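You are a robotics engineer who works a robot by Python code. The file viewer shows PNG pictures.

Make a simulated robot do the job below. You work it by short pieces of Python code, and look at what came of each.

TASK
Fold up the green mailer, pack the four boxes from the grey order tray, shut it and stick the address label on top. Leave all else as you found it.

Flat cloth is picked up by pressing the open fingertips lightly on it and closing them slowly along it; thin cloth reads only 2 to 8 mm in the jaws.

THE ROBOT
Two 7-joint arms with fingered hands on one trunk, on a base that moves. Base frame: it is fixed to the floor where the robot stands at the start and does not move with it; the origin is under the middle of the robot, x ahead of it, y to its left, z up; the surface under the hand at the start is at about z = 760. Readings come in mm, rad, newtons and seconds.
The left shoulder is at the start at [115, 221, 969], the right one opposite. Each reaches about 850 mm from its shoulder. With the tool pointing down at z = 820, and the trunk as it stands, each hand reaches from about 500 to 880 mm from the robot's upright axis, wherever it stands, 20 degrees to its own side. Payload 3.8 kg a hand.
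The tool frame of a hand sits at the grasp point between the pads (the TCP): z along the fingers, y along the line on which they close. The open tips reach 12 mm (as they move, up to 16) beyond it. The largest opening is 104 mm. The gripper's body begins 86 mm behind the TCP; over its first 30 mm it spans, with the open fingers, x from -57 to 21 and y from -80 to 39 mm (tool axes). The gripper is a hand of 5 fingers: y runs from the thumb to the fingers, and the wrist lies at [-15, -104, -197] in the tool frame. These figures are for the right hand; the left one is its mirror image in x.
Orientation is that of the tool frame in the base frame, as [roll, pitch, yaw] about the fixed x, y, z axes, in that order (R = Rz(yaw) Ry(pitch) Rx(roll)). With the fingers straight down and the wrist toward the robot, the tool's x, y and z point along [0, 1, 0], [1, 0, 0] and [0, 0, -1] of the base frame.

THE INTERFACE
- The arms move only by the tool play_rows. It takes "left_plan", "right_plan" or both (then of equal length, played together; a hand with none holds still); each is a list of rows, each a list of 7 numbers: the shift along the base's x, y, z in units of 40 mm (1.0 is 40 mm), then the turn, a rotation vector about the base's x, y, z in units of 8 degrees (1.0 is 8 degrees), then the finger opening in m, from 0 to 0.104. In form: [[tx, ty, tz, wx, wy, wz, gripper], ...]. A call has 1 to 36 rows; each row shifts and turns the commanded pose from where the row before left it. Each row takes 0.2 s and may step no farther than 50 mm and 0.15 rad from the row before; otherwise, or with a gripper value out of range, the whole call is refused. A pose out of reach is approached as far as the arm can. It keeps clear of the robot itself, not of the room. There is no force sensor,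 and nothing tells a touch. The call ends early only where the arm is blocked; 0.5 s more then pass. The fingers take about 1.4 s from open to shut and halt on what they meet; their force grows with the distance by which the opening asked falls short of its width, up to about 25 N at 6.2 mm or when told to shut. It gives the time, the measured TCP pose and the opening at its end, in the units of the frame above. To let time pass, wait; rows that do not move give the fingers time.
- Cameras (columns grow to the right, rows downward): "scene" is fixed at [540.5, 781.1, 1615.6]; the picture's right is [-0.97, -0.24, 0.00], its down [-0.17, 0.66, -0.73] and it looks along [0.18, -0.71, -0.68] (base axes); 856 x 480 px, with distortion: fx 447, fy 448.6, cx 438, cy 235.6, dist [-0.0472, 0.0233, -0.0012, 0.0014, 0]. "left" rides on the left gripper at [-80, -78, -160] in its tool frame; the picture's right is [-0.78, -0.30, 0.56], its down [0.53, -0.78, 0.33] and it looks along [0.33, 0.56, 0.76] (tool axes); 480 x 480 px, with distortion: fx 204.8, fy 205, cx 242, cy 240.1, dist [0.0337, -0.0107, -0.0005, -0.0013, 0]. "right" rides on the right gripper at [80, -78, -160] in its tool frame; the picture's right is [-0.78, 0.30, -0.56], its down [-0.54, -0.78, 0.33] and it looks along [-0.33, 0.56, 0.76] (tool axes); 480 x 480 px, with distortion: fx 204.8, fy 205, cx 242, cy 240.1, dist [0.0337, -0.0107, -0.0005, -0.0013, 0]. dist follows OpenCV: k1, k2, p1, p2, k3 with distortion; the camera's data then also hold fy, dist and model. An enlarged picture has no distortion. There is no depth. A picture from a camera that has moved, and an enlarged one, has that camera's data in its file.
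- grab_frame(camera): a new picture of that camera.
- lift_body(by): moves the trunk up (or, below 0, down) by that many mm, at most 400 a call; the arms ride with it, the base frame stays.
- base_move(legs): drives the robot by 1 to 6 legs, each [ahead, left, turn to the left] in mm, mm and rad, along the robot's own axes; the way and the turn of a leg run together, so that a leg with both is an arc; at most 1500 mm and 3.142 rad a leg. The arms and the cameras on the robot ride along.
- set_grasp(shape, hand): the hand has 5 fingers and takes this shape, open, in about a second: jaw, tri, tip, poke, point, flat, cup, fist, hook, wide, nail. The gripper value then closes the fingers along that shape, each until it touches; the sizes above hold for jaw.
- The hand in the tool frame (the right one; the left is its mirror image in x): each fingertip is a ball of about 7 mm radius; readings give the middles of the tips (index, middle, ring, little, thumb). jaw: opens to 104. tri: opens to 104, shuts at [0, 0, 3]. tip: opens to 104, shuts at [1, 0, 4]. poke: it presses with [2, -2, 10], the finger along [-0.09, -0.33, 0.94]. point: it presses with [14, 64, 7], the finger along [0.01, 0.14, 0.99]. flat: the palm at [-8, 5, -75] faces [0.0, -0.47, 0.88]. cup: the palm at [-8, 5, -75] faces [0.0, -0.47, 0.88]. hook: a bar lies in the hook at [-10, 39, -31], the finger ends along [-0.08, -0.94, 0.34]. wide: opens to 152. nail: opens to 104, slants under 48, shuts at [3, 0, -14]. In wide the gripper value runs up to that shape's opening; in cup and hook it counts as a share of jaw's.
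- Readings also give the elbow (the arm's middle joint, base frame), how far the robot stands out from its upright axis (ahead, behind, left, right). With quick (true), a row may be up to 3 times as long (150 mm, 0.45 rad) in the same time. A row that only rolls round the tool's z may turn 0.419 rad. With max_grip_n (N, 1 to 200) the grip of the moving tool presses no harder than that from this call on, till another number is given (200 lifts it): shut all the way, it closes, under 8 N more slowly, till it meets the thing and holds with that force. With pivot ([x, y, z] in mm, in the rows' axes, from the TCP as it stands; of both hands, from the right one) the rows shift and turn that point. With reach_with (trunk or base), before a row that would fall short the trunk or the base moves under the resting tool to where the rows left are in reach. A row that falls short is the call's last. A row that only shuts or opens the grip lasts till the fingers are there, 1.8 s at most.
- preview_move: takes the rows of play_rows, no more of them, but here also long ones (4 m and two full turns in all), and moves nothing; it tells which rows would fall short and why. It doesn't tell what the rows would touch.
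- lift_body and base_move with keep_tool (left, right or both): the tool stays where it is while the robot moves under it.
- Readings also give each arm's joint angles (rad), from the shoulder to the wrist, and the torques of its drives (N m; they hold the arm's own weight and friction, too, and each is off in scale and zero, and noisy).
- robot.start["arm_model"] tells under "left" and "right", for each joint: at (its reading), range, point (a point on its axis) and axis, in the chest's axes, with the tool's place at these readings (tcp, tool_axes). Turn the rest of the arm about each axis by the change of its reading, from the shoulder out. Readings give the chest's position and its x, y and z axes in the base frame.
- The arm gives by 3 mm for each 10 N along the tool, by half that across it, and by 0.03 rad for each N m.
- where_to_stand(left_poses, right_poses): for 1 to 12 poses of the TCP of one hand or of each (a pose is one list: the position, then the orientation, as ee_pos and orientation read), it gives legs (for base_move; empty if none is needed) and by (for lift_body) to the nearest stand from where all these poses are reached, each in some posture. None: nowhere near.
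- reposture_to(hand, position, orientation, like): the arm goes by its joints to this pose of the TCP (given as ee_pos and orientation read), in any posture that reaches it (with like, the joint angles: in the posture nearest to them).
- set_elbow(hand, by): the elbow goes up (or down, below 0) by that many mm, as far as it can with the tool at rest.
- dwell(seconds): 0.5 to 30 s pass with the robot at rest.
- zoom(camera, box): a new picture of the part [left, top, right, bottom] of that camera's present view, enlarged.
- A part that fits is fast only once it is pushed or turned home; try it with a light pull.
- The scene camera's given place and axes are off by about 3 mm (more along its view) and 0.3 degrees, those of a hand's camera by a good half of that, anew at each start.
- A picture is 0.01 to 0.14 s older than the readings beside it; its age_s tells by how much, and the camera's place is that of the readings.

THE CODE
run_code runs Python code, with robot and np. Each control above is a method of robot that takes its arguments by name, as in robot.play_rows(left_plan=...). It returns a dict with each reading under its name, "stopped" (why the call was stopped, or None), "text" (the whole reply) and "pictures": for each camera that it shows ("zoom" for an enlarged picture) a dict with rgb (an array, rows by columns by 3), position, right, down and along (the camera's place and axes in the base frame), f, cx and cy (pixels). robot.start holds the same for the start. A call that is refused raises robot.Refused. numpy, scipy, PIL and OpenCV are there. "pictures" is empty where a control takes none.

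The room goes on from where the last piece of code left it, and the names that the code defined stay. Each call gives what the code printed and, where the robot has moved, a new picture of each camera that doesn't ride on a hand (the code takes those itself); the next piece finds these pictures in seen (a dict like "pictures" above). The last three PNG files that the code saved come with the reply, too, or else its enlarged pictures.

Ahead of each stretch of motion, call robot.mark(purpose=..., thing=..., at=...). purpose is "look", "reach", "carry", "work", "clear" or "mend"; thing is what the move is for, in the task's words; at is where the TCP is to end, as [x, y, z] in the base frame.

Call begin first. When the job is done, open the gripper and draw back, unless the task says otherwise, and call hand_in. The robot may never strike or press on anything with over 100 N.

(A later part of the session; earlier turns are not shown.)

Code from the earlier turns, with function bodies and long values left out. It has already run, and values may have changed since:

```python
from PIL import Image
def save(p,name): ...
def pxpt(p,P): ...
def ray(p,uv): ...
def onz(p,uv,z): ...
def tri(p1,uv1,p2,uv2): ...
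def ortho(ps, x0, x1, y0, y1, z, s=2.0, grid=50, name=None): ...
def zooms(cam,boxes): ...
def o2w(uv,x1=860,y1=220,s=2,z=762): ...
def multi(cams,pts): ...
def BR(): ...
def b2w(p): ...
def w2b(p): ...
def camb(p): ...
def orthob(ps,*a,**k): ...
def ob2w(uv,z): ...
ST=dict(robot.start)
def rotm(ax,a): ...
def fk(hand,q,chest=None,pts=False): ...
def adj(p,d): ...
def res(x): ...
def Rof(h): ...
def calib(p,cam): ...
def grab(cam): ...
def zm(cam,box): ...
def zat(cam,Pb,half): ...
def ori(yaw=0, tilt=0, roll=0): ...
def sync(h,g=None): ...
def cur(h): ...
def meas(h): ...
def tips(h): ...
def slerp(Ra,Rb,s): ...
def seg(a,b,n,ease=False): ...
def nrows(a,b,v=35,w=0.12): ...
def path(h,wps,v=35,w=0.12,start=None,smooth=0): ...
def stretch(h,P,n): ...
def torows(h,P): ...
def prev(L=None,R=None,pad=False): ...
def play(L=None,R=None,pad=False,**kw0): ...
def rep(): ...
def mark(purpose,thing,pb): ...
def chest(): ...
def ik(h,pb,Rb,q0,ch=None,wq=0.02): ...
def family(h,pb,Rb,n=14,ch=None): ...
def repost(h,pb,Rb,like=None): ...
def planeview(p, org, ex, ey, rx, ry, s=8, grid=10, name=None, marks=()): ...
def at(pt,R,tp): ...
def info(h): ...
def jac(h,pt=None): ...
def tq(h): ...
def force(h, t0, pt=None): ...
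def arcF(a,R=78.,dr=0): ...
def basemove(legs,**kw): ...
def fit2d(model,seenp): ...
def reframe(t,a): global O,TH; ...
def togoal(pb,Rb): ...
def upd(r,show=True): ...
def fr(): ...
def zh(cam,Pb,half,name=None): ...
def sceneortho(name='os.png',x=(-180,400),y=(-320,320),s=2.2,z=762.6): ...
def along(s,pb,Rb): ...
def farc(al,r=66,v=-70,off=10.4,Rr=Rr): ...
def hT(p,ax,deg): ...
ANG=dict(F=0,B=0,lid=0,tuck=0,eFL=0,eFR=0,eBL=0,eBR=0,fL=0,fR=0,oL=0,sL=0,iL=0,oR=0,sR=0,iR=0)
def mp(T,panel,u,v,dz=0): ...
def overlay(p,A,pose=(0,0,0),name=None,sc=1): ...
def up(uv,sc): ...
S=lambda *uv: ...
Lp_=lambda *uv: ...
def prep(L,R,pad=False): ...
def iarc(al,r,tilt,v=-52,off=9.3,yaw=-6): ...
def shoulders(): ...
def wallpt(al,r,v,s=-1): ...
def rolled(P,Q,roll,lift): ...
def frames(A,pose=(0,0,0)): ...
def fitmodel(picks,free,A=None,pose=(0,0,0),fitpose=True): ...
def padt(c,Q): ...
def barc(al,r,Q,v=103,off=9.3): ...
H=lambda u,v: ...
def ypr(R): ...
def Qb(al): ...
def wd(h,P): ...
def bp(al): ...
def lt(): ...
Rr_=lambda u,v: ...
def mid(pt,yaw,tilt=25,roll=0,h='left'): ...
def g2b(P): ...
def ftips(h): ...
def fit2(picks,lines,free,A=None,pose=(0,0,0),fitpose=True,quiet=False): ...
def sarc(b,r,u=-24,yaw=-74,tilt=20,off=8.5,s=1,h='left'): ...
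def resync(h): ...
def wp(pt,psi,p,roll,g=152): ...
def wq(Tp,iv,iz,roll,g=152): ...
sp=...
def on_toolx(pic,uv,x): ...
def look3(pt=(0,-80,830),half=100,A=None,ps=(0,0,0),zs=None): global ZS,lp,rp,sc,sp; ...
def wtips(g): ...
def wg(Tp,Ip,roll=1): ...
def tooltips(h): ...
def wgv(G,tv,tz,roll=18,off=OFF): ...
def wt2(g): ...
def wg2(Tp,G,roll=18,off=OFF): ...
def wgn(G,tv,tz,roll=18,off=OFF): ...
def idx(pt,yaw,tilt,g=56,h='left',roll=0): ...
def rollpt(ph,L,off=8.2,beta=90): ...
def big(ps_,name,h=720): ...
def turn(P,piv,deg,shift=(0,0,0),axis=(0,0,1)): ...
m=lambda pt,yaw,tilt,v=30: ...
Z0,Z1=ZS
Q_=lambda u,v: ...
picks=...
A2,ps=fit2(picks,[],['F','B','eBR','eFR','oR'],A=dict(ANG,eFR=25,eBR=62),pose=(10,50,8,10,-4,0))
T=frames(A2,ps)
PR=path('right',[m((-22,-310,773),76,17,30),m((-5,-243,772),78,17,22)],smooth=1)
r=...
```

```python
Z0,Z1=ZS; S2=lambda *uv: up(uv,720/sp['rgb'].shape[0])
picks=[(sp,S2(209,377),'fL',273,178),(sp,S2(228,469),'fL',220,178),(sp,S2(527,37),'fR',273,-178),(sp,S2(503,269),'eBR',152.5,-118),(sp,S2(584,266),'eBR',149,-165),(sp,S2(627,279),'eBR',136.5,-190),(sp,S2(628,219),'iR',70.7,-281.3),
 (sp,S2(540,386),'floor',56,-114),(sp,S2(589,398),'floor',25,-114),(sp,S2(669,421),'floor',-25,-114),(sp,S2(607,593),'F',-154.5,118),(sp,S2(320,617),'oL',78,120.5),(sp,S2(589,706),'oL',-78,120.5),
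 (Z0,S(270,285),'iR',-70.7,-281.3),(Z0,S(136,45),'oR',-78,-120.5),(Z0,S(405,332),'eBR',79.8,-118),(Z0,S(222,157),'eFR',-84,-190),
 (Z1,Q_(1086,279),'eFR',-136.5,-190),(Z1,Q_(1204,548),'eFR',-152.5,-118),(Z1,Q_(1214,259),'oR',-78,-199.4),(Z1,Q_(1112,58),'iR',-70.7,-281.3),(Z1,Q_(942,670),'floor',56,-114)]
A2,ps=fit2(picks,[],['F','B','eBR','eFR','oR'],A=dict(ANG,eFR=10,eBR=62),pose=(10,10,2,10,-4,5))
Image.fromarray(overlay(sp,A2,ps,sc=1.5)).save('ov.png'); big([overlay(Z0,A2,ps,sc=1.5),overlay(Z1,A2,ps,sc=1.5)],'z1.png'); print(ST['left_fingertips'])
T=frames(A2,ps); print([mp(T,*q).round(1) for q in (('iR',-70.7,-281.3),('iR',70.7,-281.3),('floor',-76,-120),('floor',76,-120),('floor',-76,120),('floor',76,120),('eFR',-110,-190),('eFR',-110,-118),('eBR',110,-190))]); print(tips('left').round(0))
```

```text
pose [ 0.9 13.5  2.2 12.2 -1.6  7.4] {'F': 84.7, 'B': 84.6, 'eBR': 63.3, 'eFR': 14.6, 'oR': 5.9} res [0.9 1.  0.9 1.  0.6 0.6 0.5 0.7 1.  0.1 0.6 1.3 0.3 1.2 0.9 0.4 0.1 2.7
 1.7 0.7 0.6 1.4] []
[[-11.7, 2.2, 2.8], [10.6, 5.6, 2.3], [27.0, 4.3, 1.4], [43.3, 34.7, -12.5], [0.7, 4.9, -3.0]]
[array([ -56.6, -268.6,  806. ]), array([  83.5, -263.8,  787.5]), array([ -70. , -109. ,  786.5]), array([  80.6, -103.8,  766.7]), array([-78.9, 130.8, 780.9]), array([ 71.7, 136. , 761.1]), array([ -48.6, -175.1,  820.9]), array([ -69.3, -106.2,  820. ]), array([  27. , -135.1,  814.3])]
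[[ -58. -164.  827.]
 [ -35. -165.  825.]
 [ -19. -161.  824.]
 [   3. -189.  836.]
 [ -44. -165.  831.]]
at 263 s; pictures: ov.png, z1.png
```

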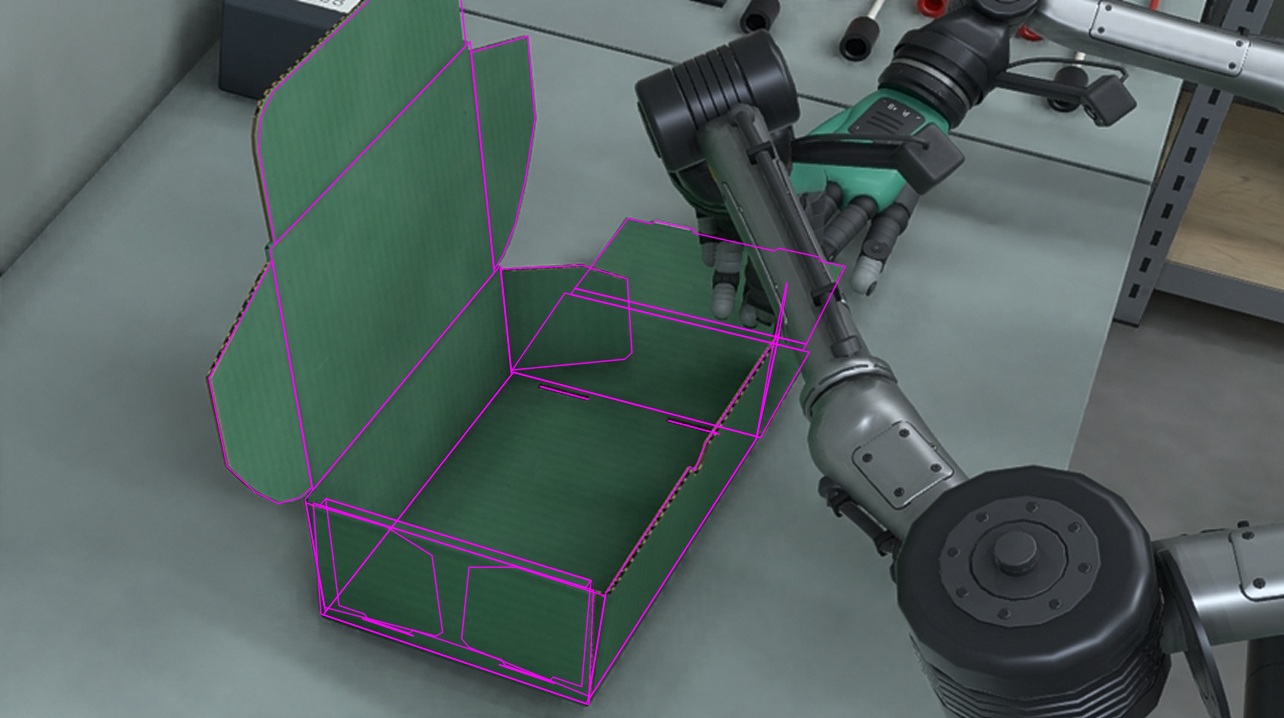

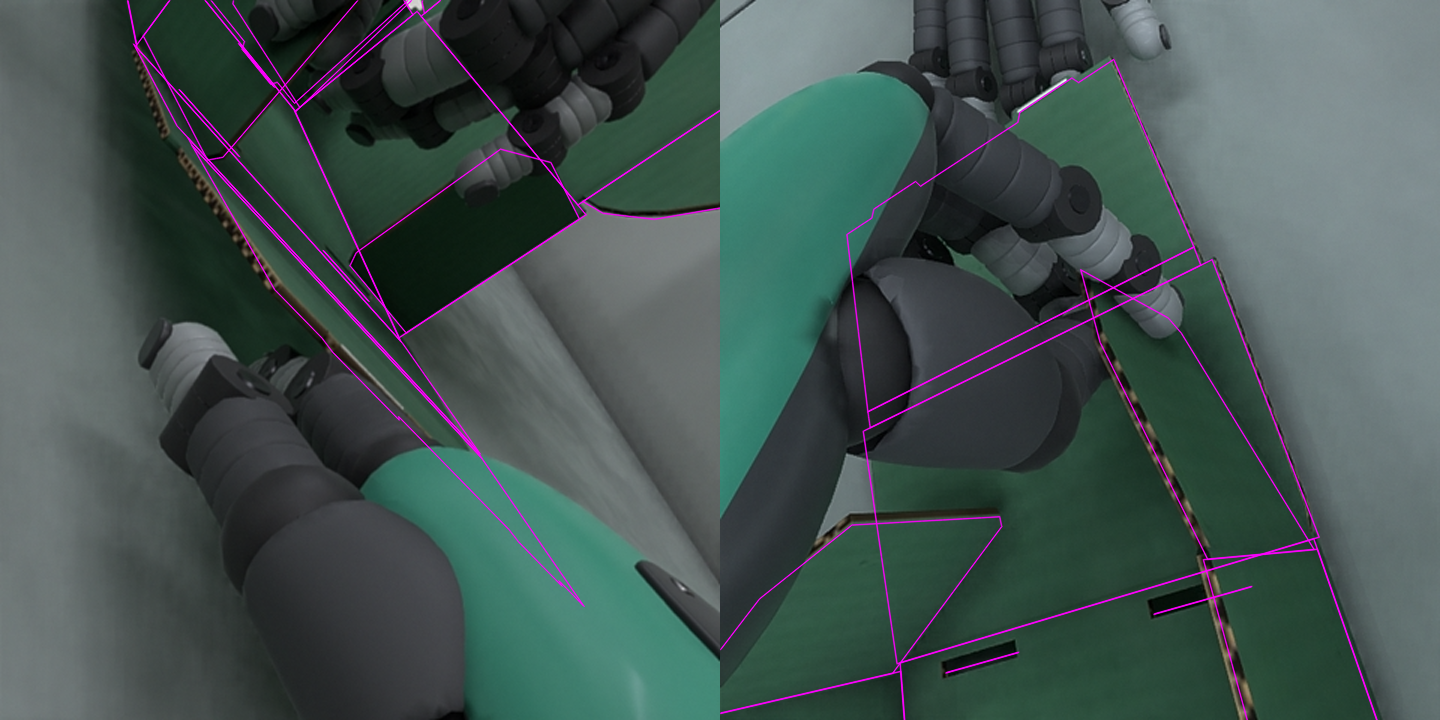

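```python
sync('left',0.0); P0=cur('left'); pv=np.array([-51,-164,829.])
PL=[turn(P0,pv,15*s,(-7*s,-2*s,-26*s),axis=(-1,0,0)) for s in np.linspace(0,1,6)[1:]]
r=prev(PL)
if 'fall short' not in r['text']:
    mark('mend','green mailer: set it down',PL[-1][0]); r=play(PL)
    print(tips('left').round(0)); print(tips('right').round(0))
    look3((0,-80,830),130,A=dict(A2,oR=2,sR=9,iR=9),ps=(1,13.5,2.2),zs=[('right',(0,-200,790),80),('left',(-20,-170,790),100)]); big(ZS,'z1.png')
```

```text
preview 5 rows: every row is in reach
left fingertips at the last pose, as now bent (base frame): [[386.0, -295.0, 801.0], [408.0, -304.0, 799.0], [423.0, -307.0, 798.0], [435.0, -337.0, 816.0], [399.0, -300.0, 806.0]]
t 264.4
  left [ -54.3 -162.6  802.4] err [-1.1  0.1  0.7] [ 0.9 -0.4  0. ] w 0.1 q [ 1.08  0.38 -1.08  1.49  1.67 -1.13 -0.83] elbow [-294.  184.  936.]
  right [ -36.6 -332.2  728.9] err [-0.3  0.7  1.3] [-0.5 -0.2  0.1] w 96.1 q [ 0.04  0.64  0.12  1.8   1.5  -1.27 -1.21] elbow [-378. -552.  867.]
[[ -66. -167.  802.]
 [ -43. -166.  798.]
 [ -27. -164.  798.]
 [  -6. -188.  816.]
 [ -53. -166.  806.]]
[[ -30. -247.  779.]
 [  -6. -242.  773.]
 [  14. -254.  779.]
 [  29. -283.  786.]
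 [ -67. -284.  790.]]
at 264 s; pictures: scene, ov.png, ov2.png, z1.png
```

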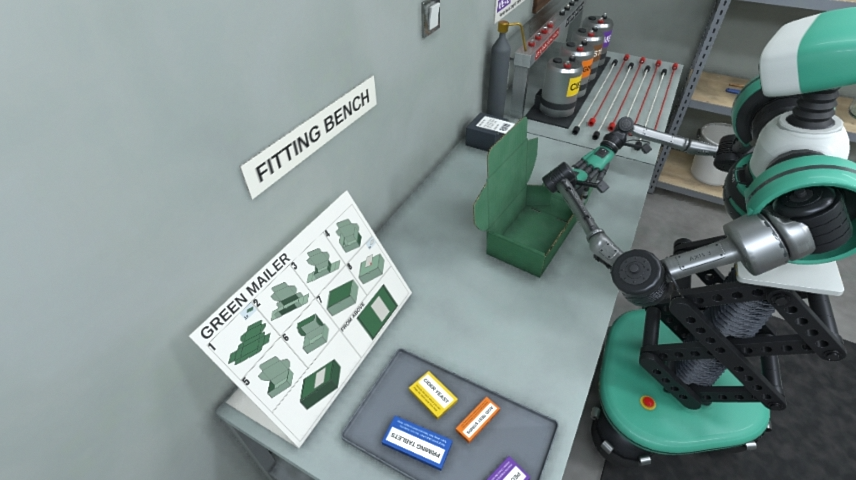

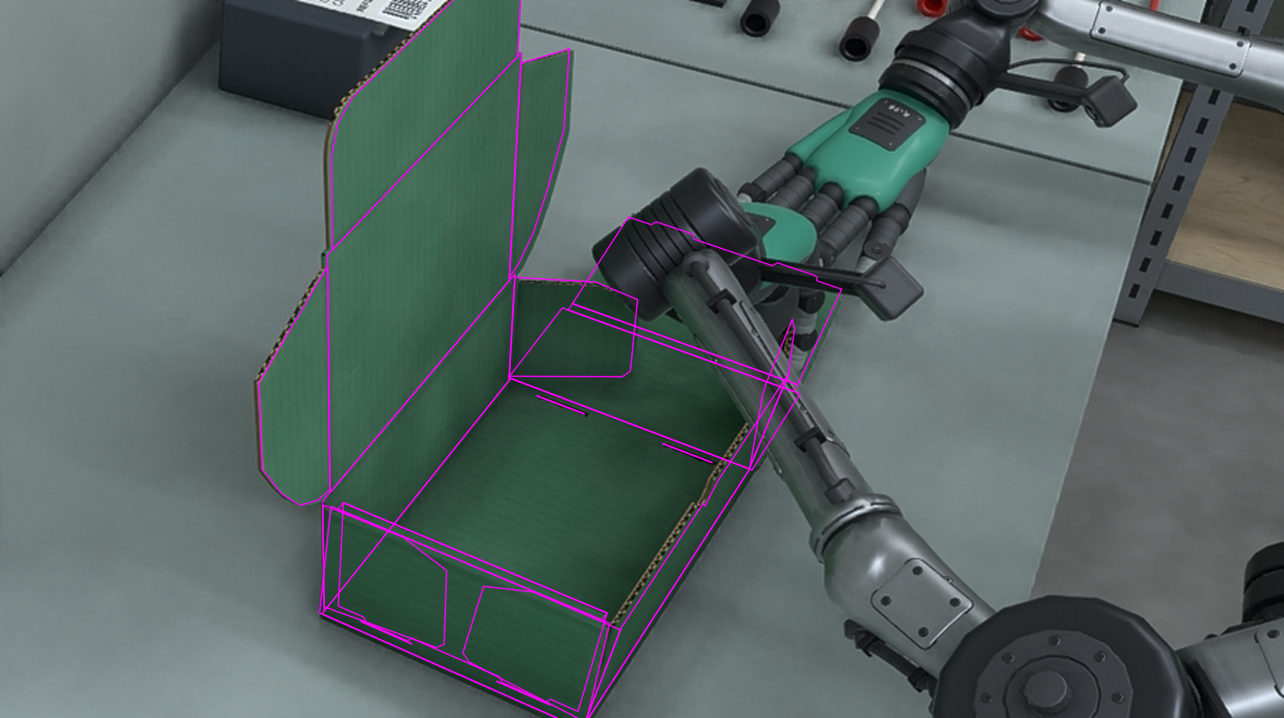

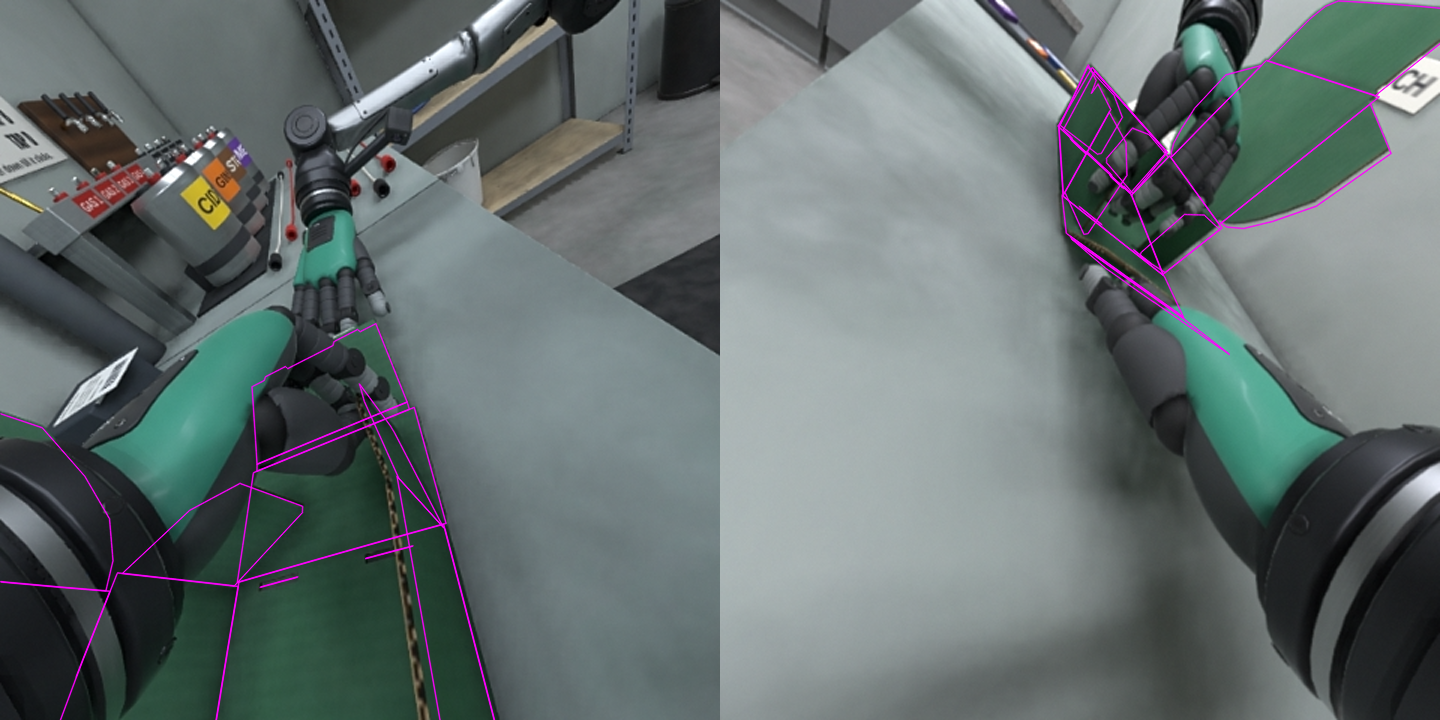

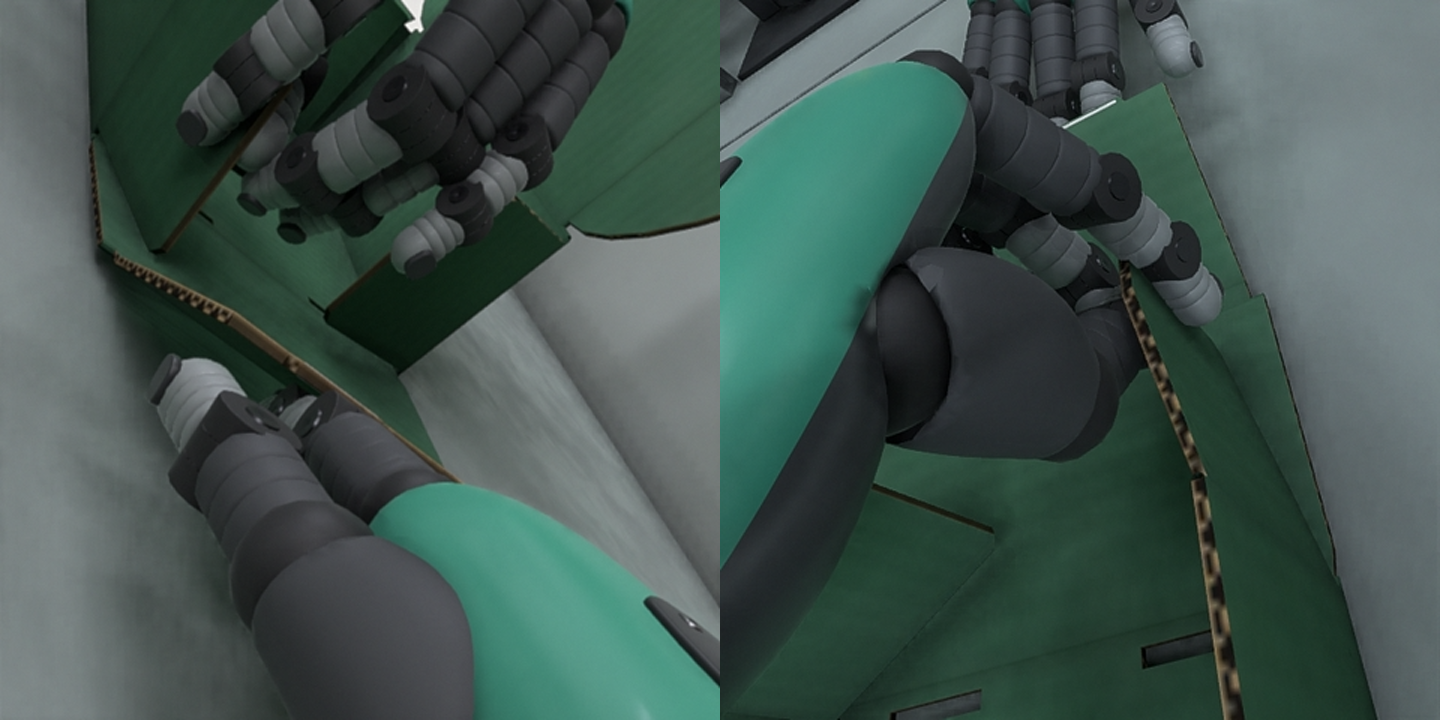

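```python
reframe((1,13.5),np.radians(2.2)); sync('right',0.104); sync('left',0.0)
print(tips('right').round(0),tips('left').round(0))
def iarc(ph,L,u,yaw=80,tilt=17):
    a=np.radians(ph); v=-199.4-6.2*np.cos(a/2)-L*np.cos(a)-8.5*np.sin(a); z=762+6.2*np.sin(a/2)+L*np.sin(a)-8.5*np.cos(a)
    return mid((u,v,z),yaw,tilt,h='right')
PR=[iarc(ph,50,u) for ph,u in ((30,-12),(42,-7),(54,0),(65,7),(74,12),(81,15))]
r=prev(None,PR)
if 'fall short' not in r['text']:
    mark('work','green mailer: right inner wall',PR[-1][0]); r=play(None,PR)
    print(tips('left').round(0)); print(tips('right').round(0))
    look3((0,-110,830),130,A=dict(A2,F=88,oR=2,sR=40,iR=40),zs=[('right',(0,-200,790),80),('left',(-20,-190,790),100)]); big(ZS,'z1.png')
```

```text
frame [ 513.8 -149.7    0. ] -18.7 edge [array([-240., -138.,  760.]), array([-269.,  160.,  760.])]
[[ -41. -259.  779.]
 [ -16. -255.  773.]
 [   2. -268.  779.]
 [  17. -298.  786.]
 [ -80. -295.  790.]] [[ -74. -177.  802.]
 [ -51. -178.  798.]
 [ -35. -177.  798.]
 [ -14. -201.  816.]
 [ -60. -178.  806.]]
preview 6 rows: every row is in reach
right fingertips at the last pose, as now bent (base frame): [[433.0, -361.0, 821.0], [457.0, -364.0, 815.0], [472.0, -382.0, 821.0], [480.0, -413.0, 828.0], [386.0, -386.0, 832.0]]
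t 266.1
  left [ -62.1 -173.5  802.3] err [-0.1  0.3 -0.1] [-0.3 -0.1  0.1] w 0.1 q [ 1.08  0.39 -1.08  1.49  1.67 -1.13 -0.83] elbow [-295.  185.  935.]
  right [ -11.2 -311.1  769.1] err [ 1.9  0.2 -0.6] [ 0.3  0.2 -0.2] w 0.3 q [ 0.28  0.64 -0.01  1.73  1.5  -1.35 -1.12] elbow [-345. -539.  872.]
[[ -74. -177.  802.]
 [ -51. -178.  798.]
 [ -35. -176.  798.]
 [ -14. -201.  817.]
 [ -61. -177.  806.]]
[[  -8. -227.  819.]
 [  16. -220.  817.]
 [  37. -232.  820.]
 [  53. -261.  826.]
 [ -43. -265.  831.]]
at 266 s; pictures: scene, ov.png, ov2.png, z1.png
```

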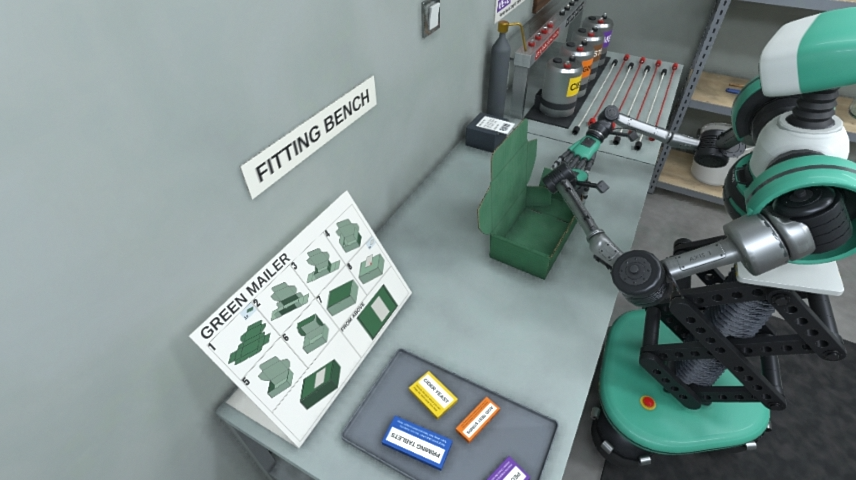

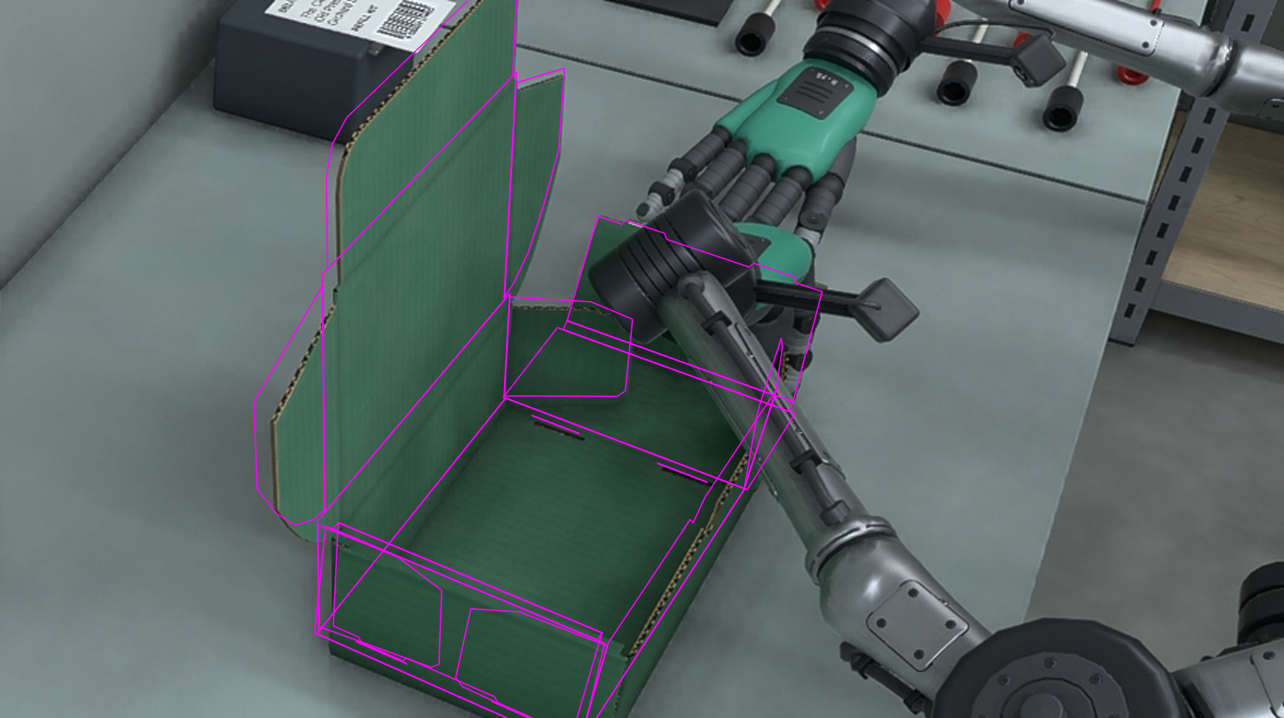

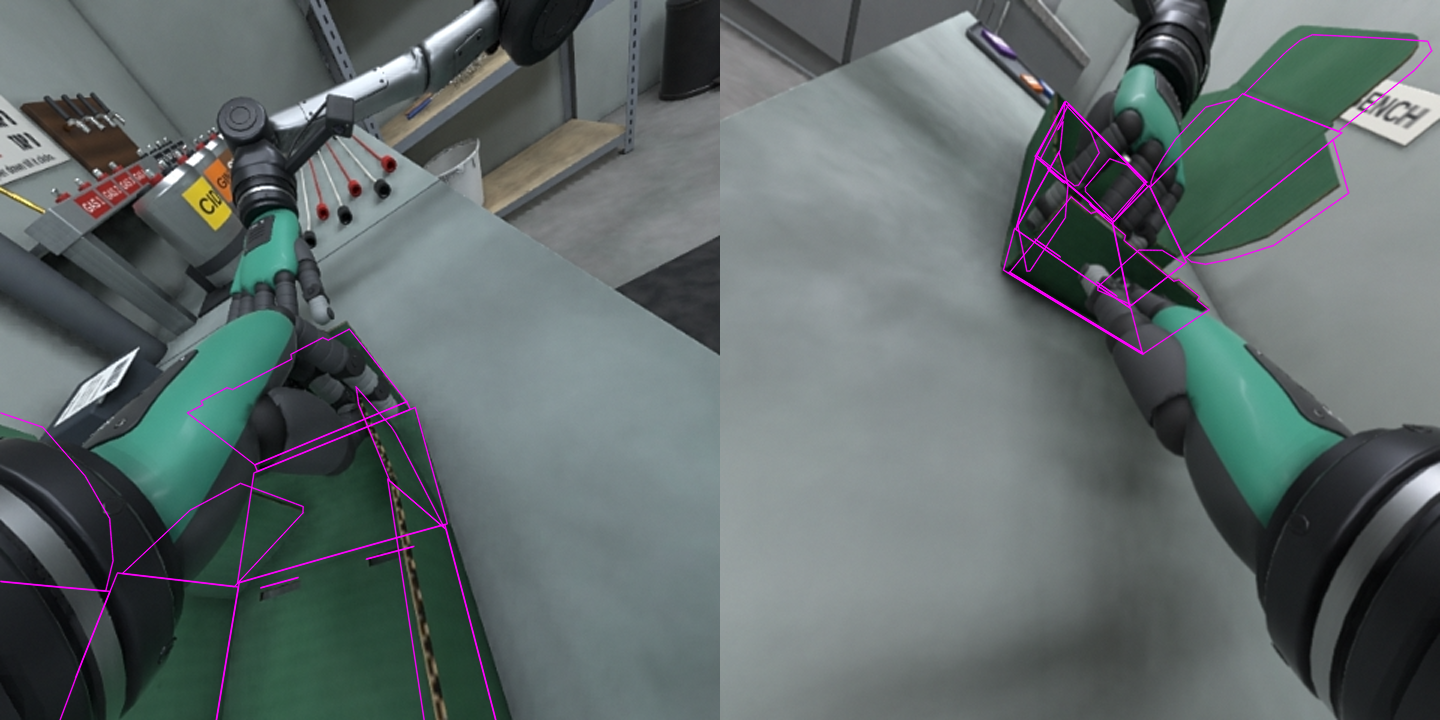

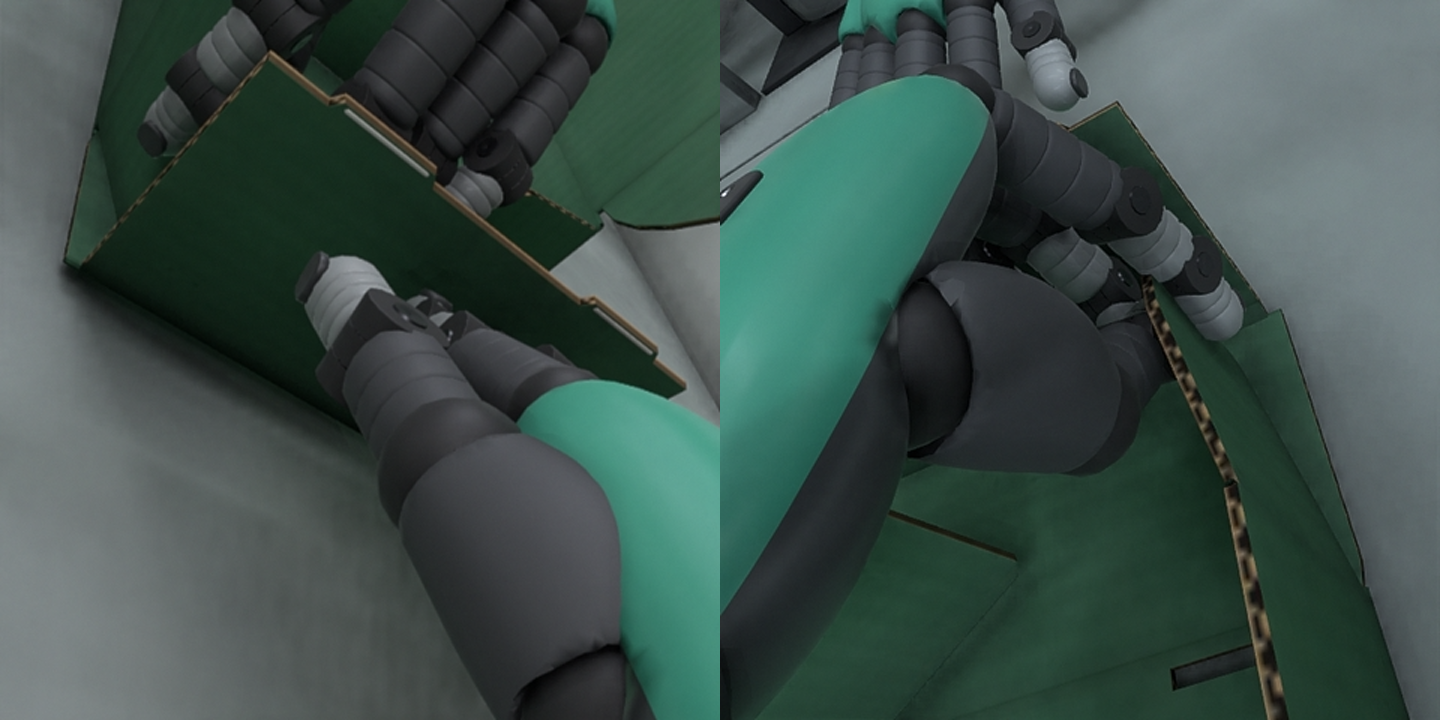

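```python
Z0,Z1=ZS
picks=[(sp,S(274,420),'fL',273,178),(sp,S(276,507),'fL',220,178),(sp,S(563,74),'fR',273,-178),(sp,S(511,307),'eBR',152.5,-118),(sp,S(598,217),'iR',70.7,-281.3),
 (sp,S(535,421),'floor',56,-114),(sp,S(584,438),'floor',25,-114),(sp,S(661,466),'floor',-25,-114),(sp,S(629,656),'F',-154.5,118),(sp,S(330,653),'oL',78,120.5),
 (Z0,S(270,53),'iR',-70.7,-281.3),(Z0,S(685,390),'iR',70.7,-281.3),(Z0,S(65,261),'oR',-78,-199.4),(Z0,S(95,130),'oR',-78,-120.5),
 (Z1,Q_(1149,278),'eFR',-136.5,-190),(Z1,Q_(1231,484),'eFR',-152.5,-118),(Z1,Q_(1280,311),'oR',-78,-199.4),(Z1,Q_(1116,102),'iR',-70.7,-281.3),(Z1,Q_(1172,679),'floor',-25,-114)]
A2,ps=fit2(picks,[],['F','B','eFR','oR','iR'],A=dict(A2,sR=40,iR=38),pose=(-7,4,2.5))
reframe(ps[:2],np.radians(ps[2])); ANG.update({k:A2[k] for k in ('F','B','eFR')})
sync('right',0.104); MF=np.abs(np.array(ST['right_fingertips'][1]))*[1,1,-1]; t=tips('right')[1]; print(t.round(0),MF,ypr(cur('right')[1]))
PR=path('right',[m((t[0]+4,t[1]-3,858),80,12,18),m((50,-205,855),95,-12,25),m((62,-187,800),105,-25,22),m((62,-187,776),105,-25,14),m((62,-187,762),105,-25,7)],w=0.14,smooth=1)
print(len(PR),wd('right',PR[-1])); r=prev(None,PR)
if 'fall short' not in r['text']:
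    mark('work','green mailer: hold it down',PR[-1][0]); r=play(None,PR)
    print(tips('left').round(0)); print(tips('right').round(0))
    look3((0,-110,830),130,A=dict(A2,oR=0,sR=12,iR=12),zs=[('right',(0,-220,790),80),('left',(-20,-190,790),100)]); big(ZS,'z1.png')
```

```text
pose [-8.6  3.9  2.1] {'F': 89.1, 'B': 84.6, 'eFR': 14.9, 'oR': 3.2, 'iR': 33.7} res [0.5 0.7 0.6 1.1 0.9 1.4 1.7 1.6 1.5 2.2 1.2 0.8 1.1 2.4 3.6 1.1 1.7 1.9
 2.3] []
frame [ 506.8 -143.3    0. ] -16.59 edge [array([-237., -134.,  760.]), array([-255.,  166.,  760.])]
[  16. -225.  817.] [ 10.5 104.5 -17.9] [77.7 17.3  0.2]
14 (np.float64(552.0), array([  96., -295., 1012.]))
preview 14 rows: every row is in reach
right fingertips at the last pose, as now bent (base frame): [[488.0, -346.0, 771.0], [511.0, -340.0, 763.0], [533.0, -345.0, 771.0], [555.0, -359.0, 792.0], [460.0, -370.0, 809.0]]
t 269.4
  left [ -61.2 -175.5  802.9] err [-1.3  0.1  0.5] [-0.3  0.   0. ] w 0.1 q [ 1.08  0.38 -1.08  1.49  1.67 -1.13 -0.83] elbow [-275.  185.  936.]
  right [  78.8 -289.1  793.2] err [ 0.5 -0.6  3.3] [ 0.9  0.2 -0.2] w 0.3 q [ 1.09  0.49 -0.71  1.26  1.06 -1.72 -1.23] elbow [-191. -455.  953.]
[[ -73. -179.  803.]
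 [ -50. -180.  798.]
 [ -34. -179.  799.]
 [ -15. -204.  817.]
 [ -60. -179.  807.]]
[[  43. -197.  776.]
 [  62. -184.  768.]
 [  86. -185.  775.]
 [ 110. -194.  796.]
 [  22. -231.  813.]]
at 269 s; pictures: scene, ov.png, ov2.png, z1.png
```

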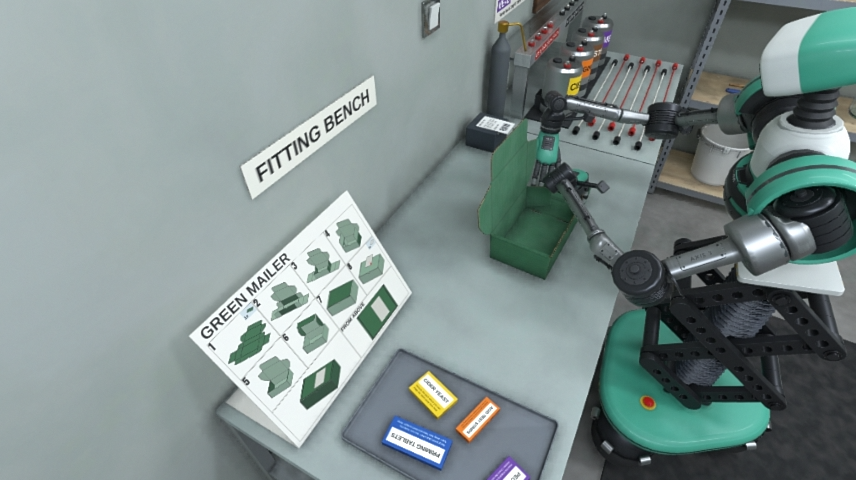

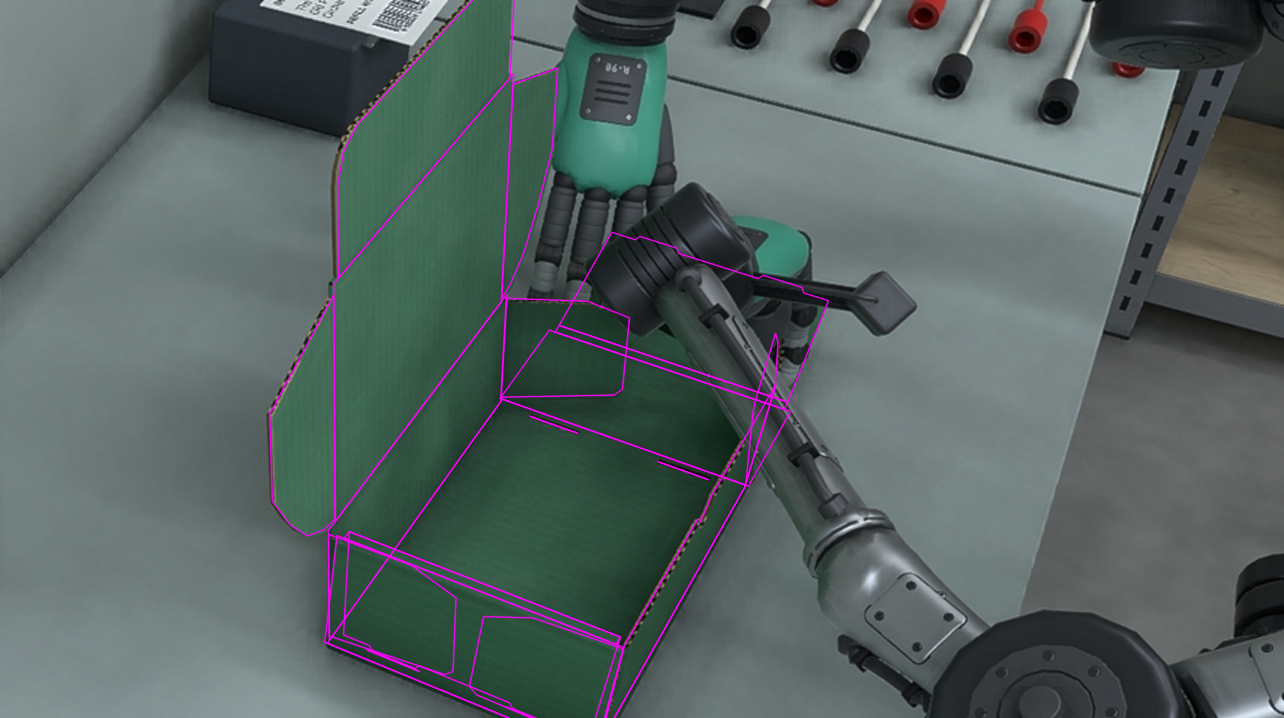

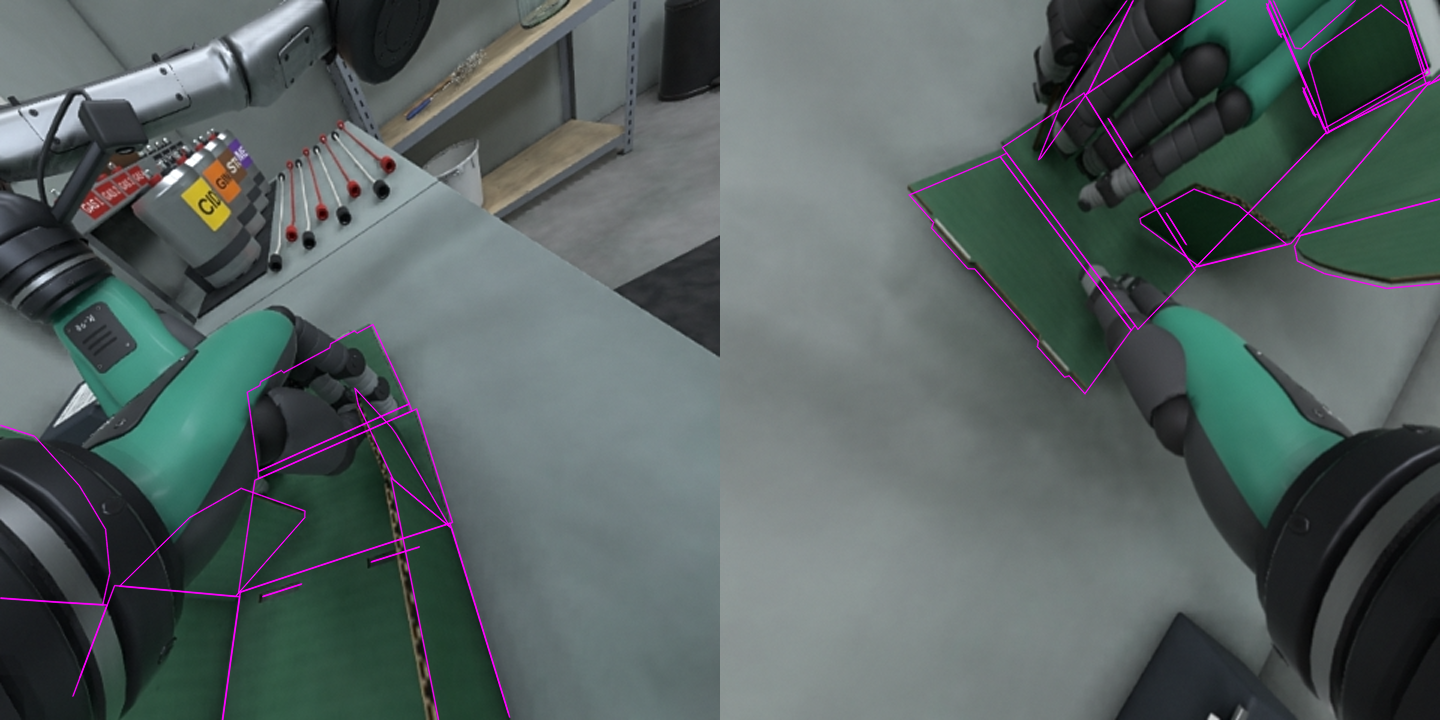

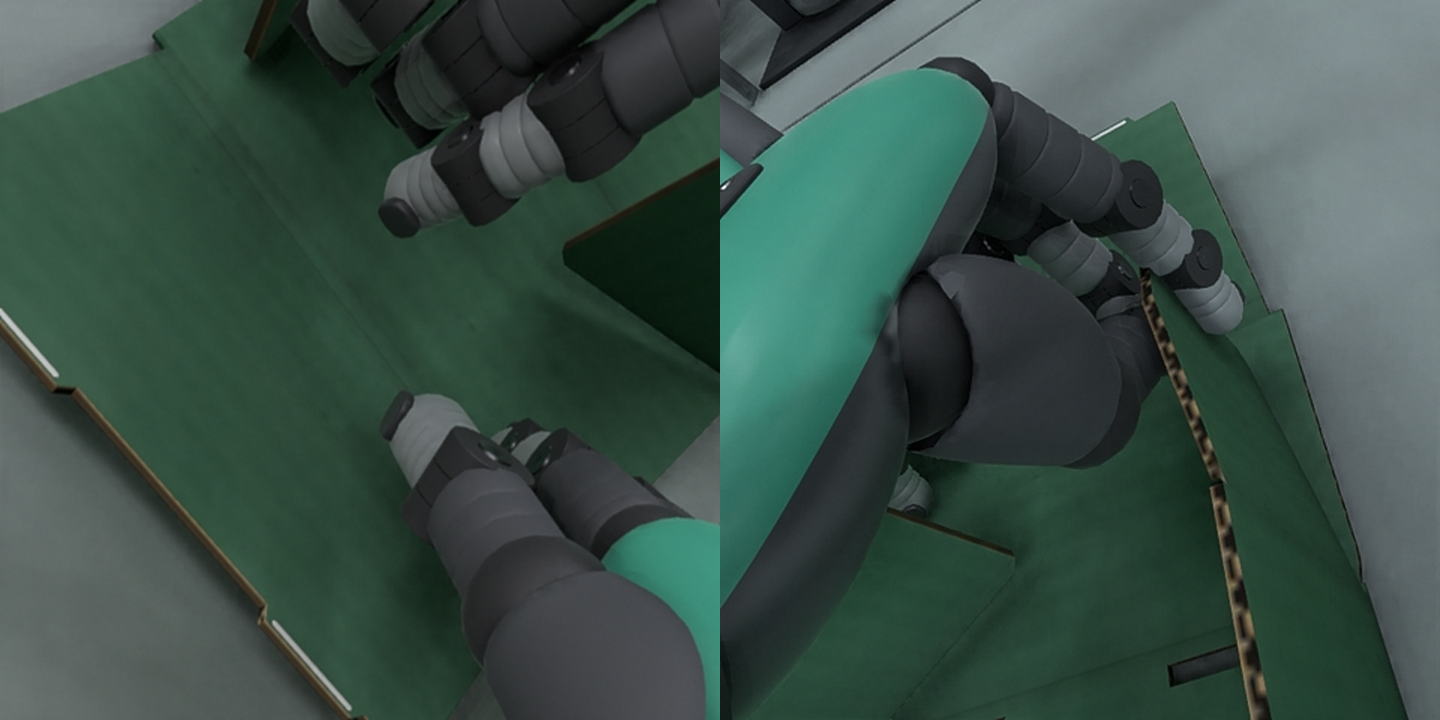

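```python
sync('left',0.0); p,R,g=cur('left')
H=idx((-48,-174,852),-116,6,96,roll=6)
PL=[(p+[0,0,0],R,12),(p+[0,0,6],R,20)]+path('left',[(p+[0,2,42],R,30,14),H+(22,)],start=(p+[0,0,6],R,20),smooth=1)
print(len(PL),wd('left',H)); r=prev(PL)
if 'fall short' not in r['text']:
    mark('mend','green mailer: right ears',PL[-1][0]); r=play(PL)
    print(tips('left').round(0)); print(tips('right').round(0))
    look3((0,-110,830),130,A=dict(A2,F=85,eFR=50,oR=0,sR=12,iR=12),zs=[('right',(-20,-160,800),80),('left',(-20,-160,790),70)]); big(ZS,'z1.png')
```

```text
10 (np.float64(551.0), array([  32.,  -14., 1036.]))
preview 10 rows: every row is in reach
left fingertips at the last pose, as now bent (base frame): [[444.0, -255.0, 845.0], [459.0, -274.0, 848.0], [471.0, -283.0, 852.0], [462.0, -313.0, 869.0], [451.0, -265.0, 853.0]]
t 272.5
  left [ -17.4 -129.   849.5] err [ 0.8 -1.7 -0.9] [-0.5  0.6 -0.1] w 93.0 q [ 1.28  0.28 -1.04  1.25  1.73 -1.49 -1.37] elbow [-239.  166.  983.]
  right [  75.9 -286.9  791.8] err [-2.4  1.6  1.9] [1.2 0.4 0.4] w 0.3 q [ 1.09  0.48 -0.71  1.26  1.07 -1.72 -1.24] elbow [-192. -452.  954.]
[[ -46. -174.  852.]
 [ -31. -181.  853.]
 [ -16. -188.  859.]
 [  -2. -188.  875.]
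 [   6.  -81.  840.]]
[[  39. -195.  776.]
 [  59. -183.  768.]
 [  82. -183.  774.]
 [ 106. -192.  795.]
 [  19. -229.  812.]]
at 272 s; pictures: scene, ov.png, ov2.png, z1.png
```

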